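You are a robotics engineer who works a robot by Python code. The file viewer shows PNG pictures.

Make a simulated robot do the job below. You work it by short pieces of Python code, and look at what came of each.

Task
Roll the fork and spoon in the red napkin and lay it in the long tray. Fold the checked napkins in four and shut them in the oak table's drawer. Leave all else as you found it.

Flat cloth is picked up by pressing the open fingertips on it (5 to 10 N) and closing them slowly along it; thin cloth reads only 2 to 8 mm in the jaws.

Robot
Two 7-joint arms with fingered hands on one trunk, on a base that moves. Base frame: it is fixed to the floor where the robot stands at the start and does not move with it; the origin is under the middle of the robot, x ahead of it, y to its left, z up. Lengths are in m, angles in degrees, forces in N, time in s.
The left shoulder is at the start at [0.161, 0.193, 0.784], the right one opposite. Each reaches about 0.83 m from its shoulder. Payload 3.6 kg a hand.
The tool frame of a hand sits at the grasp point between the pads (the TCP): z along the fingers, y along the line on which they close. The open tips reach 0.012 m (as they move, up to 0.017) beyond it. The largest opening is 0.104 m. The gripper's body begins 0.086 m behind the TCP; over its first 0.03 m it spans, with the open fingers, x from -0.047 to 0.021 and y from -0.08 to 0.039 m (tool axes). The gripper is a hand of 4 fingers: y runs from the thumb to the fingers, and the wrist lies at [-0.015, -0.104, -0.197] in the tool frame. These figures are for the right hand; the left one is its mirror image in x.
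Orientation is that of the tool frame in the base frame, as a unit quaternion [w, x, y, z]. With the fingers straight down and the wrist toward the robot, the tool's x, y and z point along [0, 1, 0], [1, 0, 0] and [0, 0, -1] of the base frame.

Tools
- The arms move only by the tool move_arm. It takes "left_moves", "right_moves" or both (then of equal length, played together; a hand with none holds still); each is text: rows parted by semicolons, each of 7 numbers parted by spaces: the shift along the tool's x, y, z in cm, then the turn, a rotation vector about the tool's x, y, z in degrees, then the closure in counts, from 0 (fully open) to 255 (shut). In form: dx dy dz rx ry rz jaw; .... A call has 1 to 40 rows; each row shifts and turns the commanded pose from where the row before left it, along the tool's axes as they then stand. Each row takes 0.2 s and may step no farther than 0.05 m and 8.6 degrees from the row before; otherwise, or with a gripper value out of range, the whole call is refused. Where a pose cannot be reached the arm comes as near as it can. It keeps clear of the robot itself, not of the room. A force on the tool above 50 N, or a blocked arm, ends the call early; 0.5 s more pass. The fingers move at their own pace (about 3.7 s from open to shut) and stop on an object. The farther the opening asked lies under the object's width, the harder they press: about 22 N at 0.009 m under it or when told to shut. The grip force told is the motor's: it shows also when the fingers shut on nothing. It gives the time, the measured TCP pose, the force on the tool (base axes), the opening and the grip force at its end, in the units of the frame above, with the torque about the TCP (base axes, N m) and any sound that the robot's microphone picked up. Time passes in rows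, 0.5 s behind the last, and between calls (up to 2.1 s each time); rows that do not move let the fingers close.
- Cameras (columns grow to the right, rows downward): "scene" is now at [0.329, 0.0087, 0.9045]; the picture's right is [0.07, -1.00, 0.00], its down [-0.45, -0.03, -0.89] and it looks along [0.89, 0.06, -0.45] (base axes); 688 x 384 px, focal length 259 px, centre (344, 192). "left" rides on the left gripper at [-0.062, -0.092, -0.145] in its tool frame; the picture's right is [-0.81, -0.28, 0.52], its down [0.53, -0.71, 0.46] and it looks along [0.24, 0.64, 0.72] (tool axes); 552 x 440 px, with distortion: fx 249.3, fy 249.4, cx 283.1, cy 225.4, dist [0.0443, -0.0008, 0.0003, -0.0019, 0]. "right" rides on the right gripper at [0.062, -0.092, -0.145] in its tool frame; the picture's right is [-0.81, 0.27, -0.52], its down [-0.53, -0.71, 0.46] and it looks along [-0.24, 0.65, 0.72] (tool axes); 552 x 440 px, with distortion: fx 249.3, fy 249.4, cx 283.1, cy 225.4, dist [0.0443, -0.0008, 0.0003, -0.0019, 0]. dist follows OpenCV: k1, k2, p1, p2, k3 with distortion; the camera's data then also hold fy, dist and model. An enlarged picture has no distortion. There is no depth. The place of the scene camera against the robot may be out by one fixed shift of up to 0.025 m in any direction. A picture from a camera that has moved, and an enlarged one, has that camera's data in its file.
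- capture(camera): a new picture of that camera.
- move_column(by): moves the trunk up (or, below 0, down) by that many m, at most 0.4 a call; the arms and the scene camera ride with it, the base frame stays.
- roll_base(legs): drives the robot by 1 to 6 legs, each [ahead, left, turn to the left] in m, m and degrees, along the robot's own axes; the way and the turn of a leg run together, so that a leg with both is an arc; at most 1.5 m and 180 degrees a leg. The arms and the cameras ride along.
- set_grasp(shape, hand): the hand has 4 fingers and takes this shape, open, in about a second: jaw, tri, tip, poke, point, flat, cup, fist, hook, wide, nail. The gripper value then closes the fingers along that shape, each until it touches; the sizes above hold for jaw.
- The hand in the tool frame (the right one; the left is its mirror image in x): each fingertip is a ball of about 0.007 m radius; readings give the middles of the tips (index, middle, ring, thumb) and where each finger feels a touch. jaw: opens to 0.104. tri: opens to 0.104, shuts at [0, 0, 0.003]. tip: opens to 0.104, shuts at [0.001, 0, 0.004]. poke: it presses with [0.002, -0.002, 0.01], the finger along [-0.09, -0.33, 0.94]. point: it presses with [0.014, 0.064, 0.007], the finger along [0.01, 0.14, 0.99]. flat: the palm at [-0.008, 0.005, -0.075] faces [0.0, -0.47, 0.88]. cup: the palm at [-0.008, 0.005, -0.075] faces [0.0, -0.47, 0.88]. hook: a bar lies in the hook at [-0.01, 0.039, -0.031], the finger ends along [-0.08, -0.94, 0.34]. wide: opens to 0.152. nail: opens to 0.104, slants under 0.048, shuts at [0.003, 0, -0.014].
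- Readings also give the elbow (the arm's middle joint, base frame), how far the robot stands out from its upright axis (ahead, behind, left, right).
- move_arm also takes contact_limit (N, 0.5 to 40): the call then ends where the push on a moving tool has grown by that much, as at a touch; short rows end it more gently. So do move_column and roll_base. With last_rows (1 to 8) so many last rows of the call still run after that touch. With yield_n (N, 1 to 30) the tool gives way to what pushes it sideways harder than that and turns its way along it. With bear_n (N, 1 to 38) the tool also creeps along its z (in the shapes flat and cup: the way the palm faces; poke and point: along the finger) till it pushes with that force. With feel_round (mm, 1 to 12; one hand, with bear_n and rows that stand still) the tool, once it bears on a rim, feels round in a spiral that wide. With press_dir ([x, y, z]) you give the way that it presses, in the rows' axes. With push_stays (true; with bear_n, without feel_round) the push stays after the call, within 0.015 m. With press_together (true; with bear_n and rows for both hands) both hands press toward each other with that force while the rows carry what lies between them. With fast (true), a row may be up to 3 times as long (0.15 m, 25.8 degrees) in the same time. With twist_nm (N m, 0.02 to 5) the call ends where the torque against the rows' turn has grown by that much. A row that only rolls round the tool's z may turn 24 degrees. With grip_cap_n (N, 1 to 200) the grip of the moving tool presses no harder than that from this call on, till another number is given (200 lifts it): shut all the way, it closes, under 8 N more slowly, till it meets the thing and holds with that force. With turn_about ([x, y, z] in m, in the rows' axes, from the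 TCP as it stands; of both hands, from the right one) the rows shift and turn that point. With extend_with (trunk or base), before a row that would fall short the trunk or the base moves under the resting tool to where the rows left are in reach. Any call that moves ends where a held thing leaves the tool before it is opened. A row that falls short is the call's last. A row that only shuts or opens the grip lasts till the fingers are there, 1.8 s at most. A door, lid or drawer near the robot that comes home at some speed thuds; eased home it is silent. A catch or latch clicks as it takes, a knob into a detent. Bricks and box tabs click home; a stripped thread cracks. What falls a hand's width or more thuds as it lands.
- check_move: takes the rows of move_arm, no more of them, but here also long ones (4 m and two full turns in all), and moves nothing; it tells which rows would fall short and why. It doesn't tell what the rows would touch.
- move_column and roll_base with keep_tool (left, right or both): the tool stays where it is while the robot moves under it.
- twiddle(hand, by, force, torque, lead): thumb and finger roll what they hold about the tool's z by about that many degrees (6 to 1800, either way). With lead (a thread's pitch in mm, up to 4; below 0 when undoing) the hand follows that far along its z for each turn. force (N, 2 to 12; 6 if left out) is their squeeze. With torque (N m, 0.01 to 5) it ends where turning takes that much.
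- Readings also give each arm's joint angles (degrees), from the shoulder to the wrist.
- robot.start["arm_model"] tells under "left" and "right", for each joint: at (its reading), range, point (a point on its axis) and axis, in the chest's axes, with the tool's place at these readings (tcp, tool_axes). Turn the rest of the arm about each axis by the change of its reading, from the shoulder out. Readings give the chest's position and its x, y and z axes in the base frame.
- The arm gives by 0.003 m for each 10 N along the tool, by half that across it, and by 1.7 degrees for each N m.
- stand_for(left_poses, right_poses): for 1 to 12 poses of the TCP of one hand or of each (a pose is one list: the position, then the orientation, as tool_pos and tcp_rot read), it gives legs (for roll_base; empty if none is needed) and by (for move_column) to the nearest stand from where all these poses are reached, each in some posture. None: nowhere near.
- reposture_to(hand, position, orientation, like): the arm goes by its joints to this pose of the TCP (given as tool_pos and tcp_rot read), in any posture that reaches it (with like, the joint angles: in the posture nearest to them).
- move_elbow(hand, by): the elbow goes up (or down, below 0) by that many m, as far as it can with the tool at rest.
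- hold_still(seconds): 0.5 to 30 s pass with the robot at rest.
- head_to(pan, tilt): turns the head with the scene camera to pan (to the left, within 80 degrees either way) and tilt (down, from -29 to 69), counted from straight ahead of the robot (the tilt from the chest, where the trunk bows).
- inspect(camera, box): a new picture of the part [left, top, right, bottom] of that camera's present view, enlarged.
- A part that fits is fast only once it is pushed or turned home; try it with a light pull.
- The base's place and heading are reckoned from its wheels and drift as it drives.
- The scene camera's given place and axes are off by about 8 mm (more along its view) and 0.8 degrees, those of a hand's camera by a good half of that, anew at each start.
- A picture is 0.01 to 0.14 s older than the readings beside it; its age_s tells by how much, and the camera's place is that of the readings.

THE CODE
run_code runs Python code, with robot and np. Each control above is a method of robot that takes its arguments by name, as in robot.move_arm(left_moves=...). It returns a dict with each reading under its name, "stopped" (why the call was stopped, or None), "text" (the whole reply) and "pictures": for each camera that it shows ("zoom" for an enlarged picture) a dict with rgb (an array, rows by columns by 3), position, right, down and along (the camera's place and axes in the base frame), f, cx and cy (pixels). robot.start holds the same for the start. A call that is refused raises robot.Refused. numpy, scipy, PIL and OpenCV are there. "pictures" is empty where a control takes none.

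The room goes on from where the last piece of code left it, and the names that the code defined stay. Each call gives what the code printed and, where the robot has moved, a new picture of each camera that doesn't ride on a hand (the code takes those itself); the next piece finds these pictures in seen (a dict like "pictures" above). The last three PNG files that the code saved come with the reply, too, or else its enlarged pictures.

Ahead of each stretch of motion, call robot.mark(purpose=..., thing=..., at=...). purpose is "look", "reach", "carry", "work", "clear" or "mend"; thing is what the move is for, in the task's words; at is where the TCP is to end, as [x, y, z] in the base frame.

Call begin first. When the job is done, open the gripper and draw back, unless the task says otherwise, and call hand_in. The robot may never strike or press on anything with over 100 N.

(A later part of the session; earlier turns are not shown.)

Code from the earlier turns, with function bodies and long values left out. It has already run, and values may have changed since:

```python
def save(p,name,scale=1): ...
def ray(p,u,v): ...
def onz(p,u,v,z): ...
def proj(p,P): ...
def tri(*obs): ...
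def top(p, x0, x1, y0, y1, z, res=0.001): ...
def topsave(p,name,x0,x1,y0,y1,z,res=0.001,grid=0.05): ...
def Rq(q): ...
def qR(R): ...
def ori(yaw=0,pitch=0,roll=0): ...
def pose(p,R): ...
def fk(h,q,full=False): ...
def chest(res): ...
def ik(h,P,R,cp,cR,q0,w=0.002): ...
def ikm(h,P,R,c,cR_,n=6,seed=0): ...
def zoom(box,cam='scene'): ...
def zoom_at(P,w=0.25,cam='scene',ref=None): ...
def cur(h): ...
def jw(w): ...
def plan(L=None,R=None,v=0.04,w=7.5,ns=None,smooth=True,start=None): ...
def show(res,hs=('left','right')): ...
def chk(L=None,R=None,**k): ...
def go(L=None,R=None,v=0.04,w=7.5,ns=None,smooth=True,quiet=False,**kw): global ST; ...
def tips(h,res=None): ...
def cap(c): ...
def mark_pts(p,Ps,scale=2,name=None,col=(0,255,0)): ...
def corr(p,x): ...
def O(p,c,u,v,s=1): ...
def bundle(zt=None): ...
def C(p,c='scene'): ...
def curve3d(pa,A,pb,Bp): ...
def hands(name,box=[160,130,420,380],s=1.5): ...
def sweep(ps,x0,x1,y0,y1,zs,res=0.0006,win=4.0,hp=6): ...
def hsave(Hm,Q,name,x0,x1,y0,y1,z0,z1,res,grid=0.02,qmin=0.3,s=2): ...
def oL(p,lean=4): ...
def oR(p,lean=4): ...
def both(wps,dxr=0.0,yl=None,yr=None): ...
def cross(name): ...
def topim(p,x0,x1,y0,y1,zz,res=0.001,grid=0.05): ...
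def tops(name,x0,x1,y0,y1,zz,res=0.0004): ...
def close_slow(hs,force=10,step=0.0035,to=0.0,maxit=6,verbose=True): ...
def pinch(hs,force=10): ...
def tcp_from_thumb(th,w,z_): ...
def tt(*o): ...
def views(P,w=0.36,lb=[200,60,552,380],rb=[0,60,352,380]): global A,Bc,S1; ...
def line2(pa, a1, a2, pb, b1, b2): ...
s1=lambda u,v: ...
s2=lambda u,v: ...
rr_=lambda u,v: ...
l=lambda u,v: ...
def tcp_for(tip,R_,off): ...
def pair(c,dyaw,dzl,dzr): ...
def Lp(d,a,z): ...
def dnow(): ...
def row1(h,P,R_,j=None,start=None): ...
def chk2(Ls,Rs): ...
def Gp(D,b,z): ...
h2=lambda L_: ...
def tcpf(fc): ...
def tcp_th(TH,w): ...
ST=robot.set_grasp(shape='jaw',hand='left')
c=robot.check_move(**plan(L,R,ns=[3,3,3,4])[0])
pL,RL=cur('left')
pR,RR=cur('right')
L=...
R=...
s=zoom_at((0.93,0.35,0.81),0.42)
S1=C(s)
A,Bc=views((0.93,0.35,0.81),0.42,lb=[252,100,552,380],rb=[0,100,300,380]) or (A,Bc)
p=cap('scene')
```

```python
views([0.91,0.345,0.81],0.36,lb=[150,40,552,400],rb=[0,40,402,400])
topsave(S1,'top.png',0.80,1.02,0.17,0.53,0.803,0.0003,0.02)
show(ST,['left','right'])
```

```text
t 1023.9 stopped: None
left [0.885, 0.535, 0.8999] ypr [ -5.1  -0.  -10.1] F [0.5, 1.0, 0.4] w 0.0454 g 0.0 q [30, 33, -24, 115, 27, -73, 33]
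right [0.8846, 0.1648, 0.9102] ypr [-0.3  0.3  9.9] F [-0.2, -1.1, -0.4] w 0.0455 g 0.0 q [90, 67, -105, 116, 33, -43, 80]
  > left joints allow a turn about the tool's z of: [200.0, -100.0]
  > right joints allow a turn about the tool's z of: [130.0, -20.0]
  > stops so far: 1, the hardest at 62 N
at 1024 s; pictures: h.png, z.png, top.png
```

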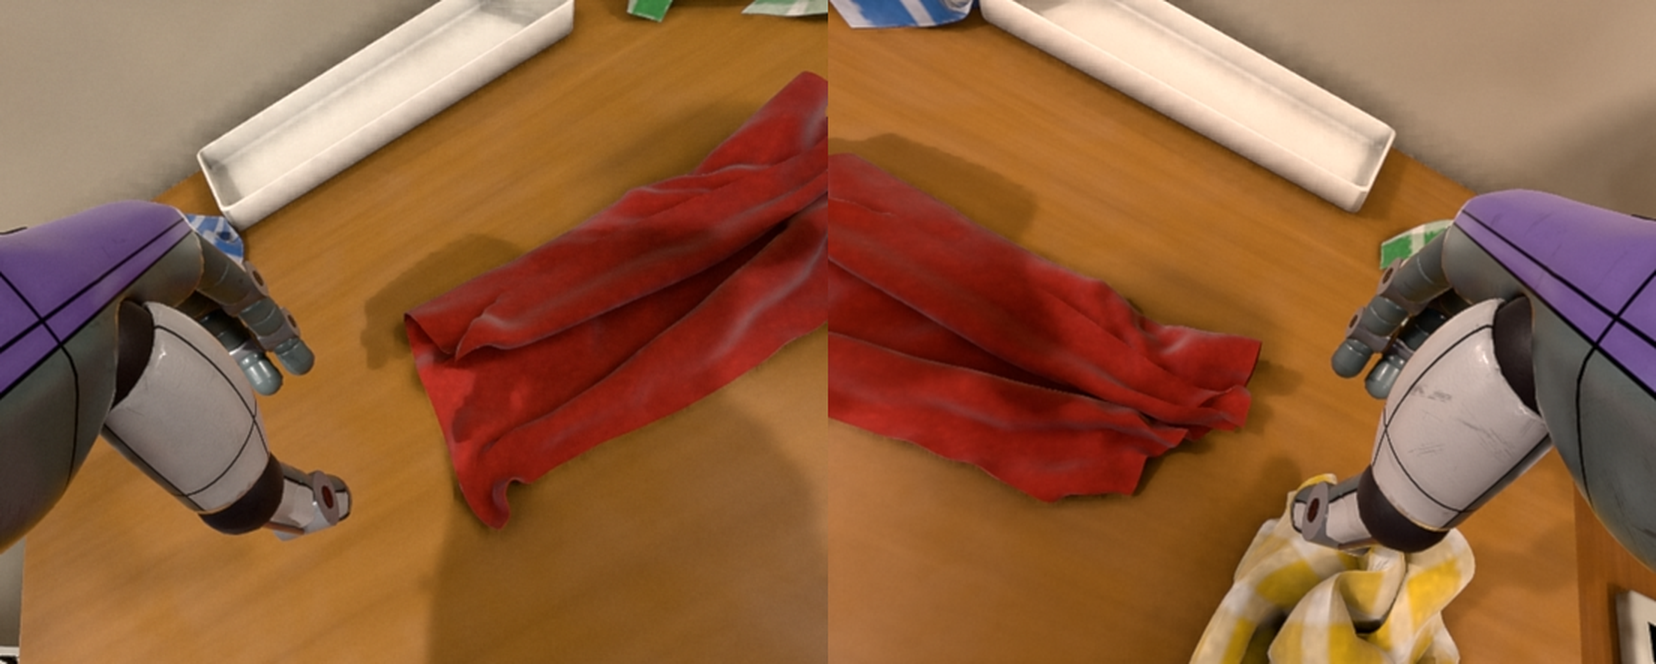

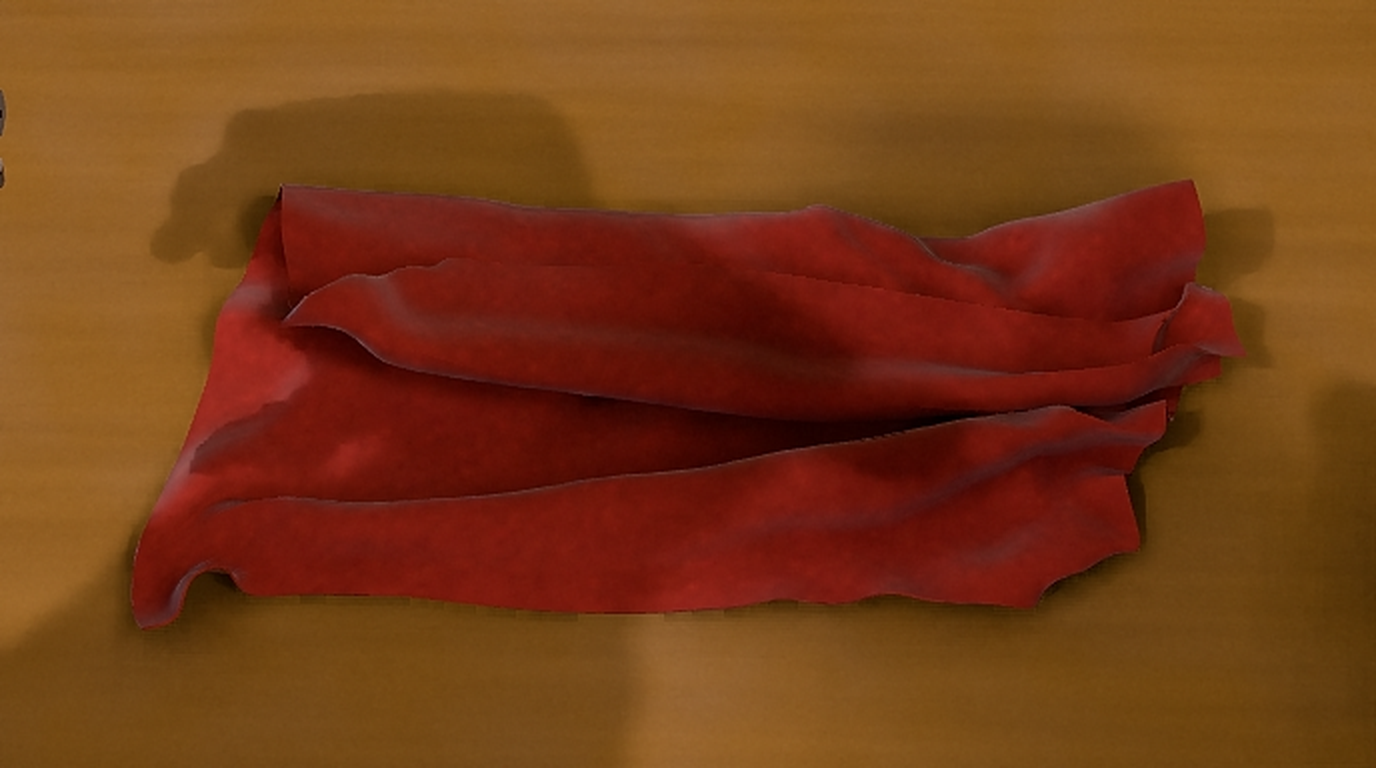

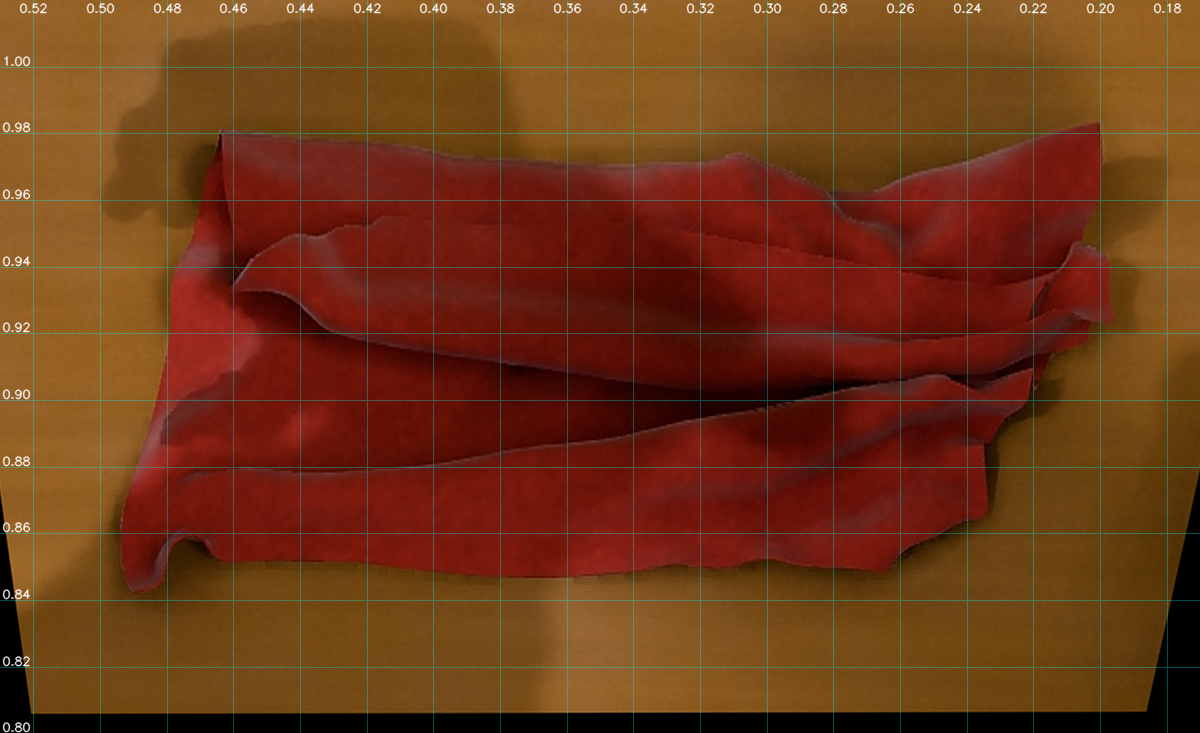

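```python
robot.mark(purpose='reach',thing='red napkin (near hem)',at=[0.833,0.282,0.8165])
L=[([0.855,0.49,0.875],ori(-3,0,-3),jw(0.044)),([0.842,0.472,0.852],ori(0,-0.5,0),jw(0.044))]
R=[([0.842,0.262,0.862],ori(0,-0.5,2),jw(0.044)),([0.834,0.282,0.8165],ori(0,-0.5,0),jw(0.044))]
m,e,n=plan(L,R,ns=[5,4]); print(robot.check_move(**m)['text'][:400])
go(L,R,ns=[5,4])
print(ST['right_fingertips'])
views([0.89,0.345,0.81],0.36,lb=[150,100,452,400],rb=[100,100,402,400])
```

```text
every row is in reach
left fingertips at the last pose, as now bent (base frame): [[0.873, 0.466, 0.848], [0.873, 0.483, 0.848], [0.874, 0.5, 0.852], [0.812, 0.473, 0.849]]
right fingertips at the last pose, as now bent (base frame): [[0.863, 0.288, 0.812], [0.863, 0.271, 0.812], [0.864, 0.254, 0.816], [0.802, 0.282, 0.814]]
t 1026.1 stopped: None
left [0.8426, 0.4721, 0.852] ypr [ 0.  -0.1  0.2] F [0.5, 0.8, 0.7] w 0.0449 g 0.0 q [26, 22, -38, 116, -2, -82, 43]
right [0.8331, 0.2813, 0.8167] ypr [-0.2 -1.  -0. ] F [-0.2, -0.8, -0.1] w 0.0449 g 0.1 q [76, 41, -106, 113, 14, -69, 98]
  > left joints allow a turn about the tool's z of: [230.0, -80.0]
  > right joints allow a turn about the tool's z of: [110.0, -70.0]
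  > stops so far: 1, the hardest at 62 N
[[0.0057, 0.0292, 0.0042], [-0.0109, 0.0293, 0.0046], [-0.0282, 0.0299, 0.0004], [-0.0005, -0.0299, 0.0036]]
at 1026 s; pictures: scene, h.png, z.png
```

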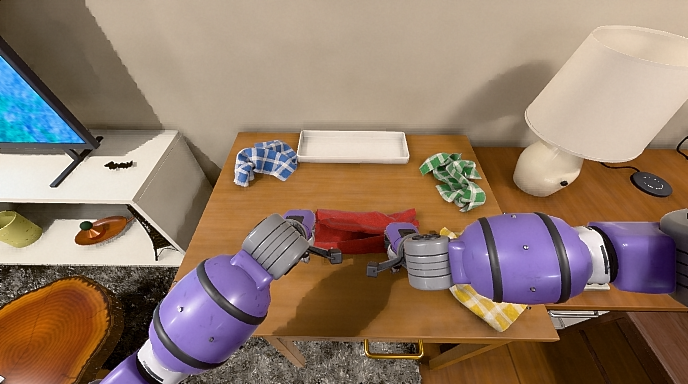

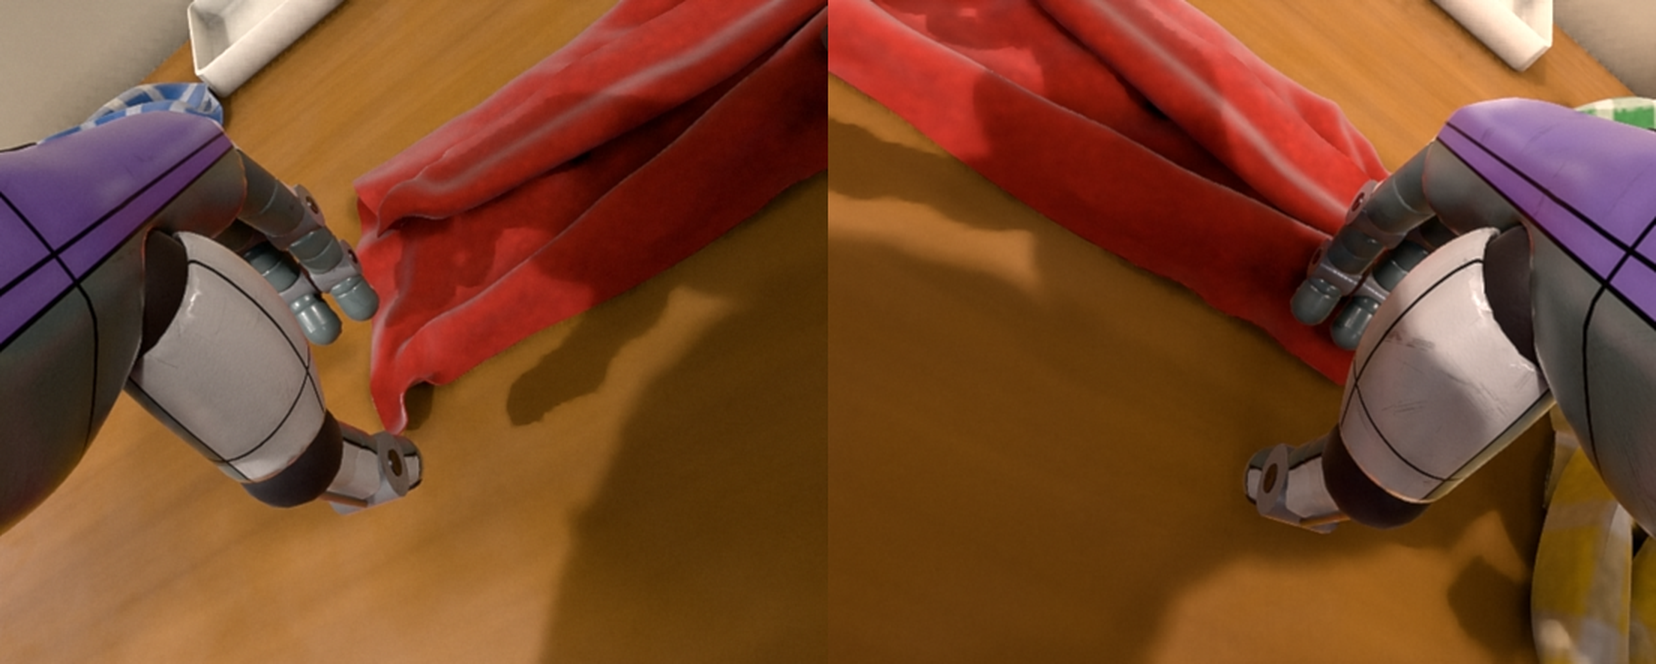

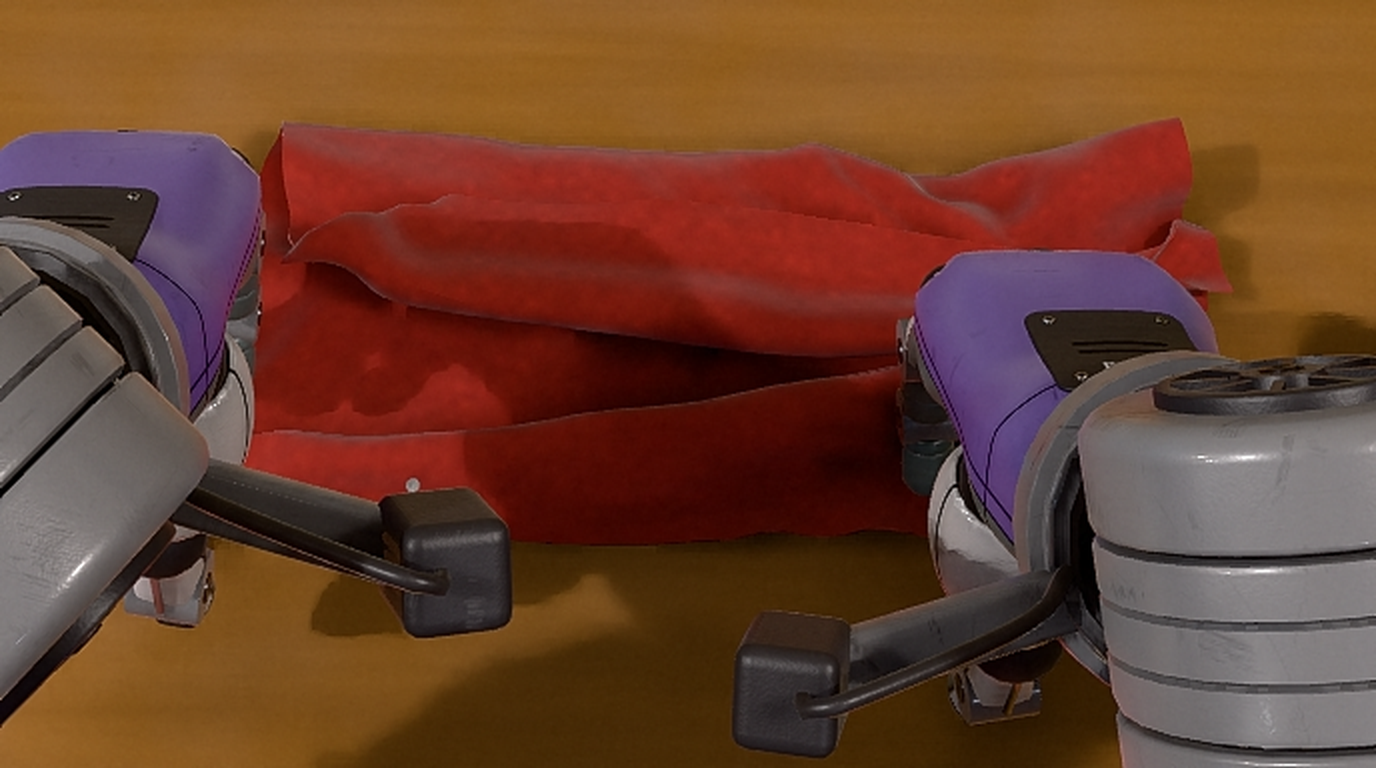

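```python
robot.mark(purpose='work',thing='red napkin (pull out the pleat)',at=[0.795,0.278,0.811])
go(R=[(None,None)],ns=[4],bear_n=4,quiet=True)
p0=cur('right')[0]
go(R=[(p0+[-0.038,-0.004,0],None)],ns=[8],bear_n=4)
views([0.89,0.345,0.81],0.36,lb=[200,100,552,400],rb=[0,100,352,400])
```

```text
t 1029.1 stopped: None
right [0.7962, 0.2786, 0.8121] ypr [-0.  -0.6 -0.1] F [0.9, -0.7, 3.6] w 0.0449 g 0.1 q [72, 44, -107, 119, 8, -73, 100]
  > right joints allow a turn about the tool's z of: [50.0, -260.0]
  > stops so far: 1, the hardest at 62 N
at 1029 s; pictures: scene, h.png, z.png
```

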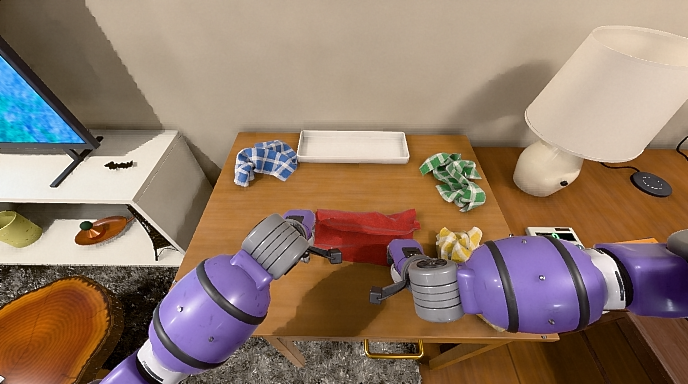

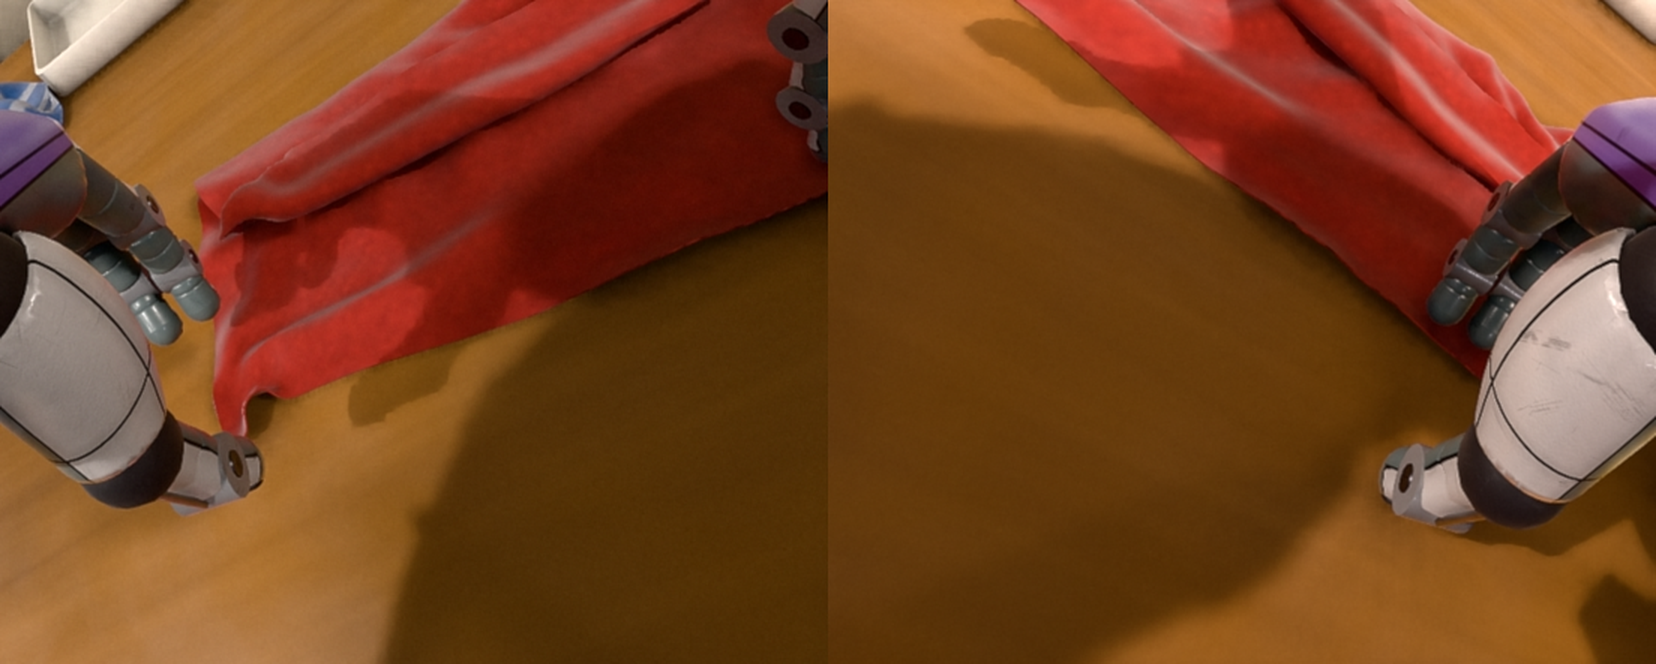

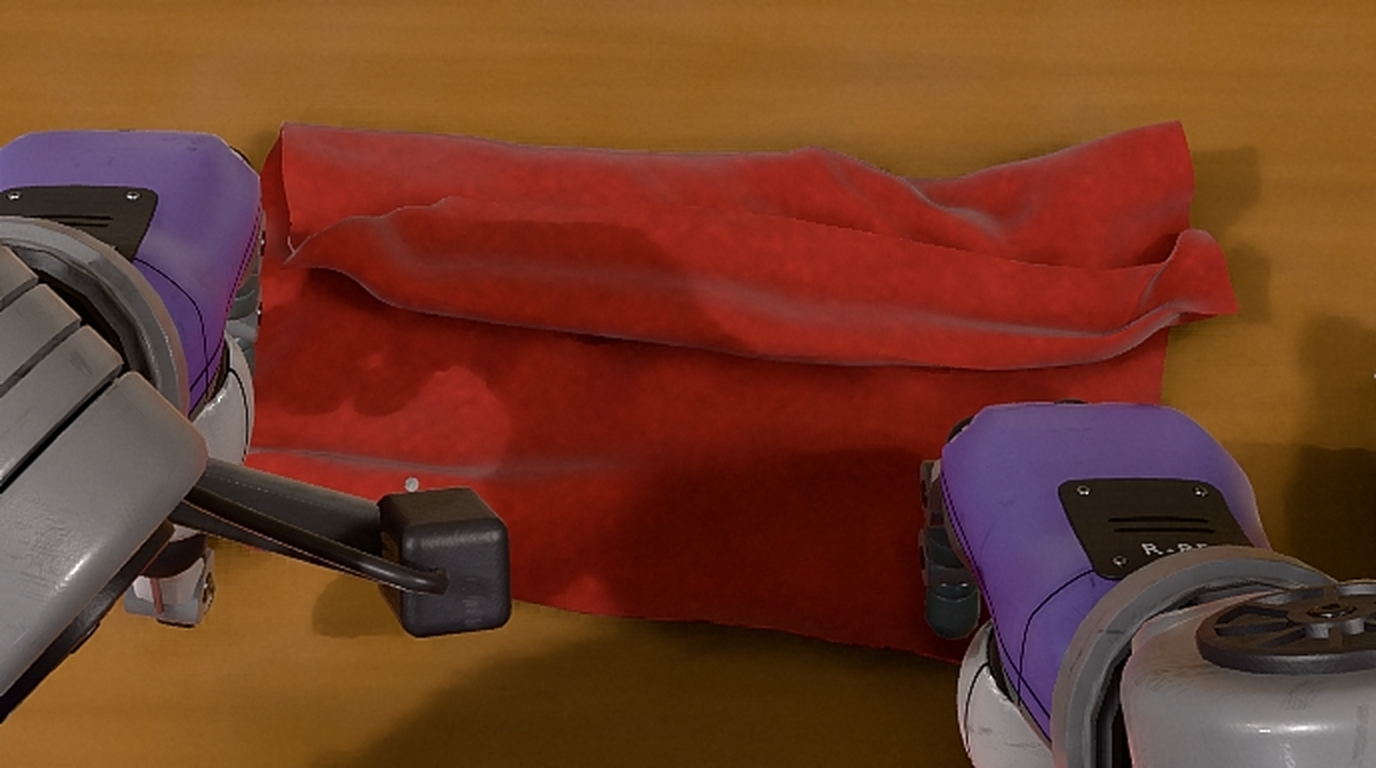

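```python
topsave(S1,'top.png',0.78,1.0,0.17,0.53,0.803,0.0003,0.02)
a=zoom([230,180,400,330],'left'); save(a,'a.png',2); A2=C(a,'left')
b=zoom([150,180,320,330],'right'); save(b,'b.png',2); B2=C(b,'right')
print(np.asarray(a['rgb']).shape, np.asarray(A['rgb']).shape)
for uv in [(215,395),(240,430),(245,395),(280,398),(400,360),(600,290),(820,198)]:
    print('L',uv,onz(A,uv[0]/1.5,uv[1]/1.5,0.803).round(3))
for uv in [(1020,0),(1200,170),(1400,310),(1480,378)]:
    print('R',uv,onz(Bc,(uv[0]-828)/1.5,uv[1]/1.5,0.803).round(3))
```

```text
(443, 552, 3) (443, 552, 3)
L (215, 395) [0.863 0.492 0.803]
L (240, 430) [0.844 0.487 0.803]
L (245, 395) [0.856 0.48  0.803]
L (280, 398) [0.847 0.467 0.803]
L (400, 360) [0.836 0.42  0.803]
L (600, 290) [0.824 0.357 0.803]
L (820, 198) [0.817 0.299 0.803]
R (1020, 0) [0.843 0.443 0.803]
R (1200, 170) [0.824 0.373 0.803]
R (1400, 310) [0.818 0.297 0.803]
R (1480, 378) [0.81  0.261 0.803]
at 1029 s; pictures: top.png, a.png, b.png
```

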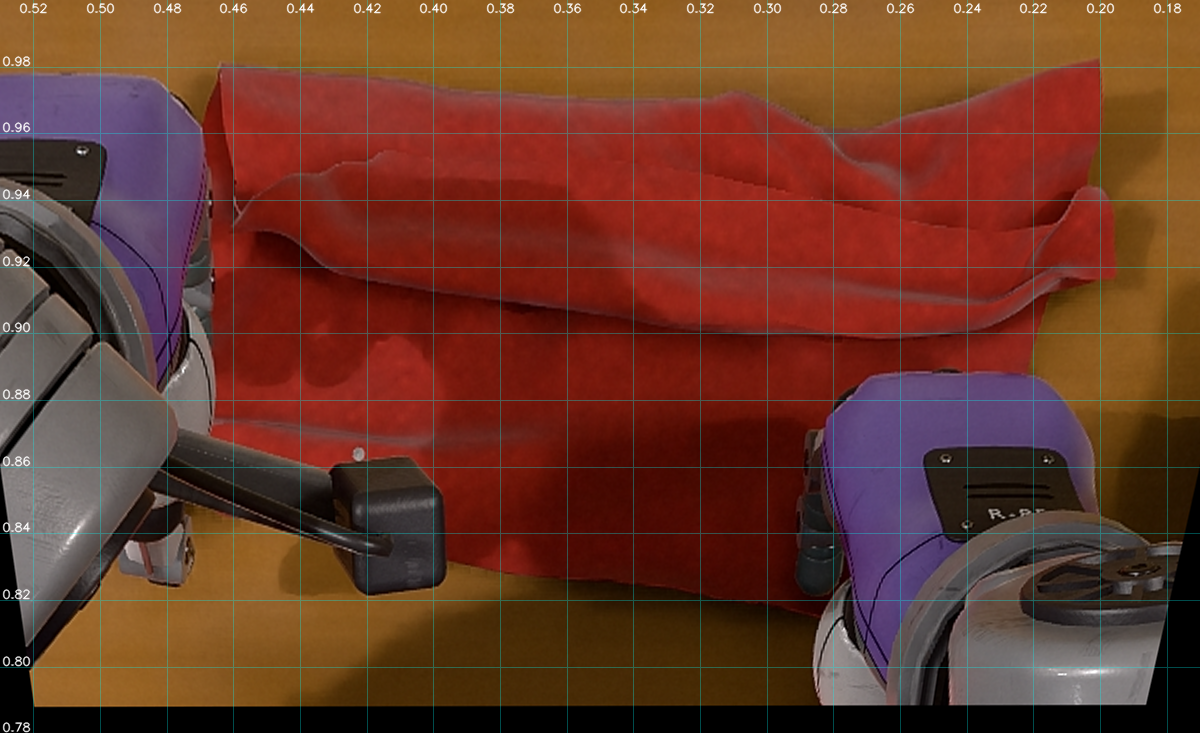

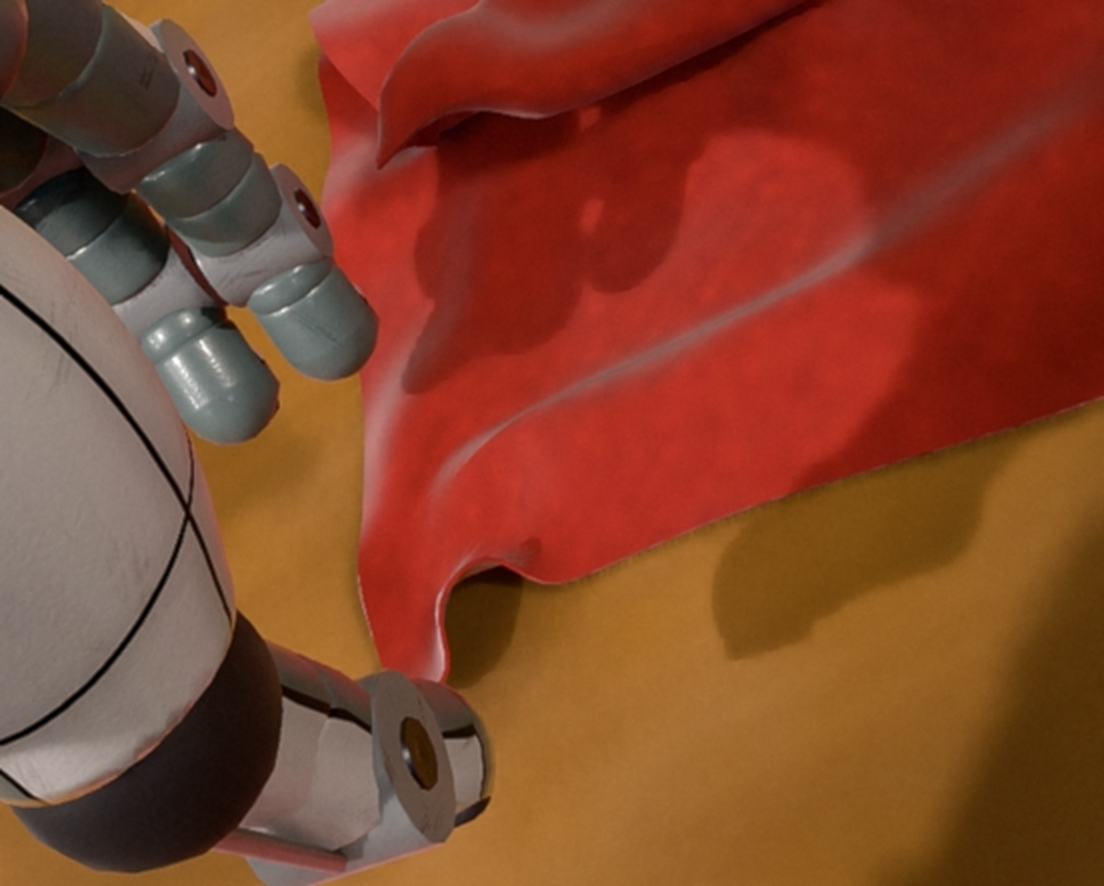

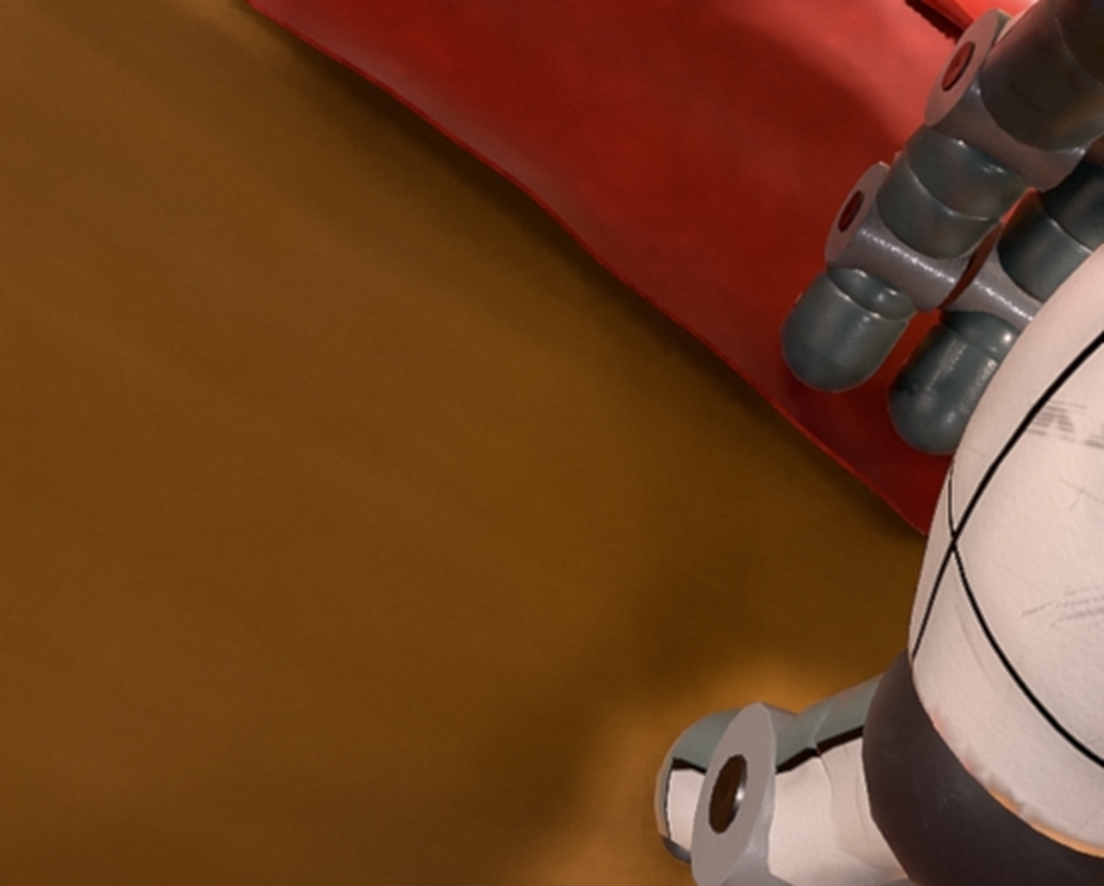

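```python
robot.mark(purpose='reach',thing='red napkin (near corners)',at=[0.821,0.256,0.8165])
o=0.030
L=[([0.85,0.469,0.838],ori(0,-0.5,0),jw(0.036)),([0.856,0.467,0.828],None,jw(o)),([0.858,0.466,0.8165],None,jw(o))]
R=[([0.799,0.276,0.826],ori(0,-0.5,0),jw(0.042)),([0.818,0.259,0.828],None,jw(o)),([0.822,0.256,0.8165],None,jw(o))]
go(L,R,ns=[2,3,2])
views([0.87,0.345,0.81],0.36,lb=[200,160,420,360],rb=[132,160,352,360])
```

```text
t 1031.0 stopped: None
left [0.8581, 0.4655, 0.8161] ypr [-0.  -0.6 -0.3] F [0.4, 0.7, 0.5] w 0.0312 g 0.1 q [27, 20, -39, 107, -2, -75, 43]
right [0.8212, 0.2546, 0.8153] ypr [-0.2 -0.9 -0.1] F [-0.2, -1.1, 0.3] w 0.029 g 0.1 q [74, 47, -105, 116, 11, -67, 96]
  > left joints allow a turn about the tool's z of: [220.0, -100.0]
  > right joints allow a turn about the tool's z of: [100.0, -70.0]
  > stops so far: 1, the hardest at 62 N
at 1031 s; pictures: scene, h.png, z.png
```

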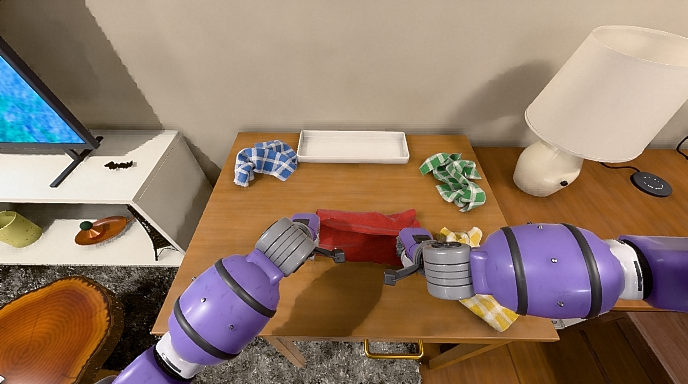

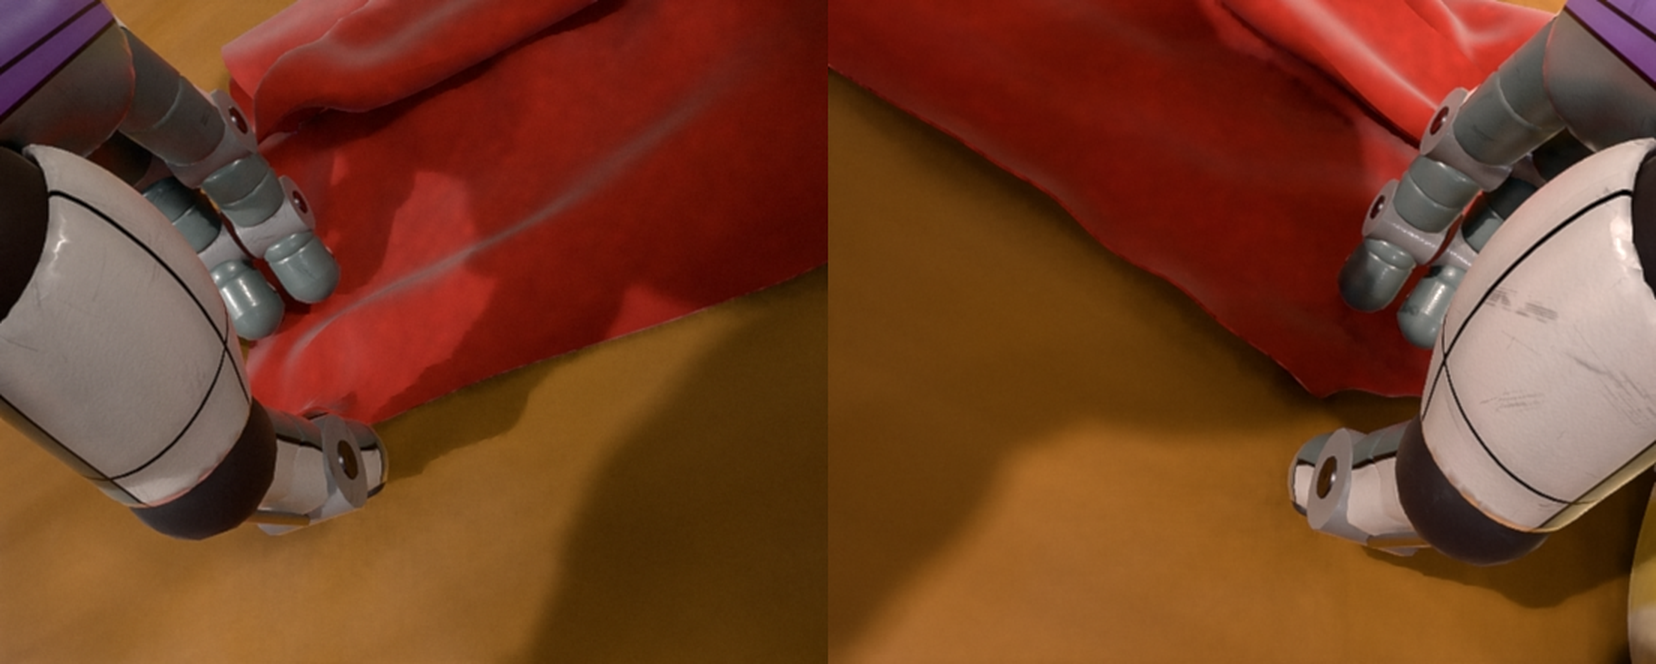

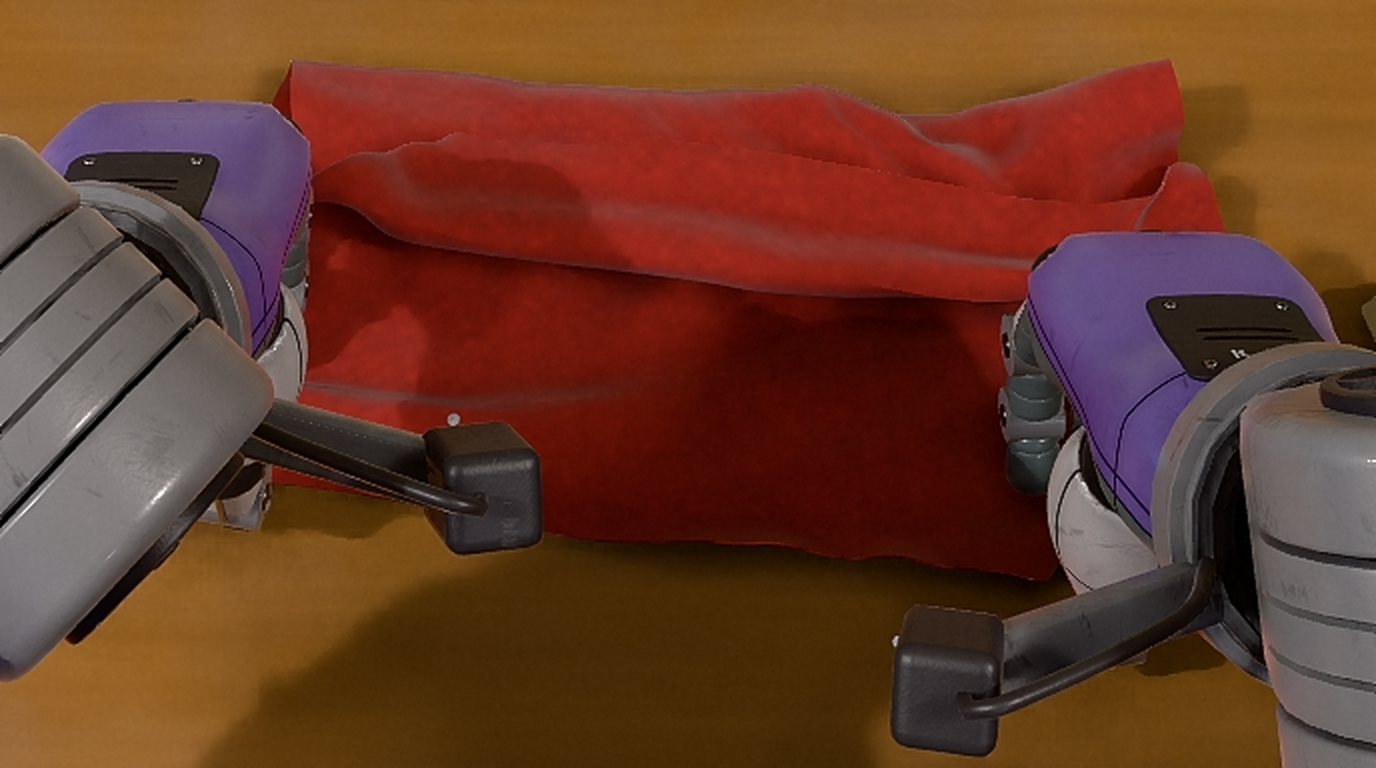

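```python
robot.mark(purpose='work',thing='red napkin (pinch the near hem)',at=[0.822,0.256,0.812])
pinch(['left','right'],6)
views([0.87,0.345,0.81],0.36,lb=[220,200,400,360],rb=[152,200,332,360])
```

```text
t 1036.9 stopped: None
left [0.8579, 0.4647, 0.8115] ypr [-0.2 -0.4 -0.4] F [-0.3, 0.1, 7.6] w 0.0035 g 21.8 q [26, 19, -39, 106, -2, -74, 43]
right [0.8211, 0.2546, 0.8109] ypr [-0.2 -0.7  0.1] F [-0.2, -2.2, 6.5] w 0.0056 g 22.3 q [73, 46, -105, 115, 10, -66, 96]
  > left_mean force: [0.45, 0.17, 5.5]
  > right_mean force: [-0.28, -0.63, 5.29]
  > left joints allow a turn about the tool's z of: [220.0, -110.0]
  > right joints allow a turn about the tool's z of: [110.0, -70.0]
  > stops so far: 1, the hardest at 62 N
[[-0.0062, 0.0081, 0.0033], [0.0108, 0.0068, 0.0035], [0.0266, 0.0045, 0.0003], [0.0003, -0.0037, 0.0011]]
[[0.0071, 0.0097, 0.0031], [-0.0106, 0.0047, 0.0007], [-0.0281, 0.0048, 0.0005], [0.001, -0.0032, 0.0001]]
at 1038 s; pictures: scene, h.png, z.png
```

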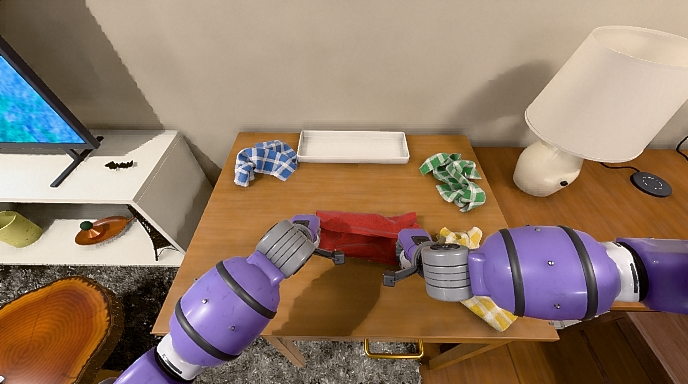

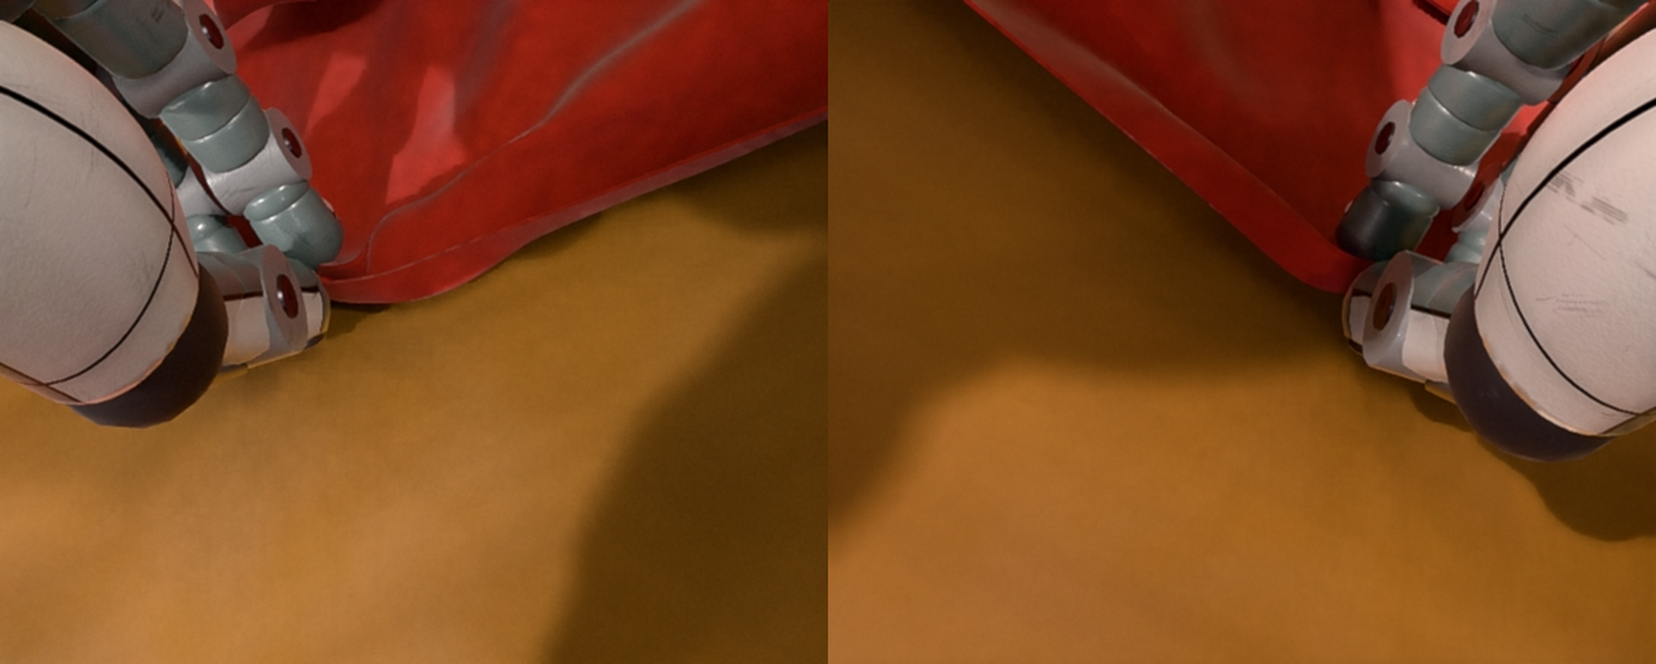

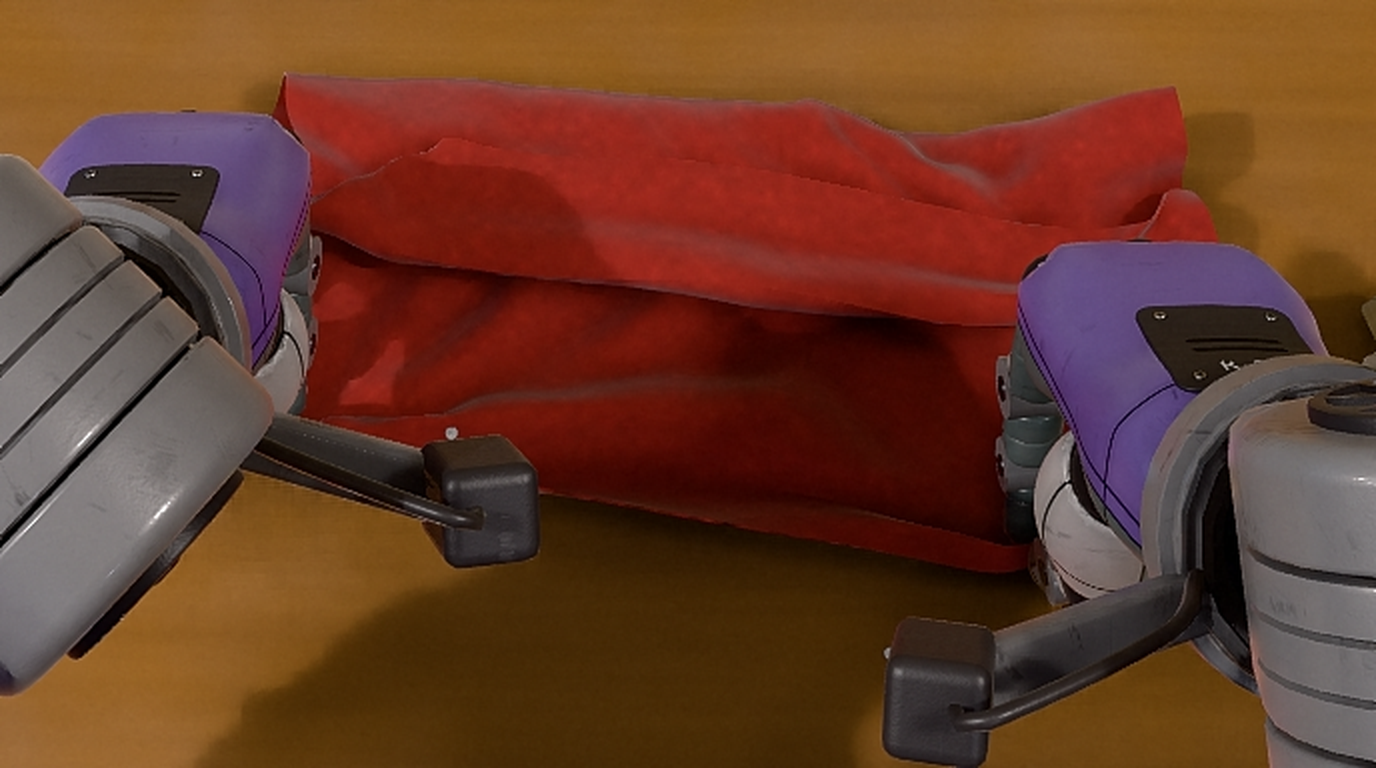

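```python
robot.mark(purpose='mend',thing='red napkin (loose, doubled far flap)',at=[0.905,0.21,0.86])
pl=cur('left')[0]; pr=cur('right')[0]
L=[(pl+[0,0,0.005],None,255),(pl+[0,0,0.006],None,jw(0.022)),(pl+[-0.003,0.003,0.035],None,jw(0.03)),([0.855,0.475,0.868],ori(0,0,-8),jw(0.03))]
R=[(pr+[0,0,0.005],None,255),(pr+[0,0,0.006],None,jw(0.022)),(pr+[0,-0.005,0.035],None,jw(0.03)),([0.838,0.205,0.868],ori(0,0,8),jw(0.03))]
go(L,R,ns=[1,4,3,3],grip_cap_n=20)
ST=robot.roll_base(legs=[[0.06,0,0]]); show(ST,['left','right']); print({k:ST[k] for k in ST if 'base' in k})
views([0.91,0.345,0.81],0.36,lb=[200,140,440,360],rb=[112,140,352,360])
```

```text
t 1041.3 stopped: None
left [0.8555, 0.4763, 0.8646] ypr [ 0.1 -0.3 -7.6] F [0.6, 0.8, 0.1] w 0.0294 g 0.0 q [25, 23, -32, 116, 8, -77, 42]
right [0.8375, 0.2056, 0.8654] ypr [0.2 0.3 8. ] F [-0.1, -0.5, -0.2] w 0.0301 g 0.0 q [79, 62, -103, 121, 16, -52, 92]
  > left joints allow a turn about the tool's z of: [230.0, -90.0]
  > right joints allow a turn about the tool's z of: [110.0, -50.0]
  > stops so far: 1, the hardest at 62 N
t 1042.6 stopped: None
left [0.9153, 0.4759, 0.8641] ypr [ 0.1 -0.4 -7.5] F [0.6, 0.5, 0.4] w 0.0294 g 0.0 q [25, 23, -32, 116, 8, -77, 42]
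right [0.8973, 0.2054, 0.8647] ypr [0.2 0.  7.9] F [-0.2, -0.6, -0.2] w 0.0302 g 0.0 q [79, 62, -103, 121, 17, -52, 92]
  > stops so far: 1, the hardest at 62 N
{}
at 1043 s; pictures: scene, h.png, z.png
```

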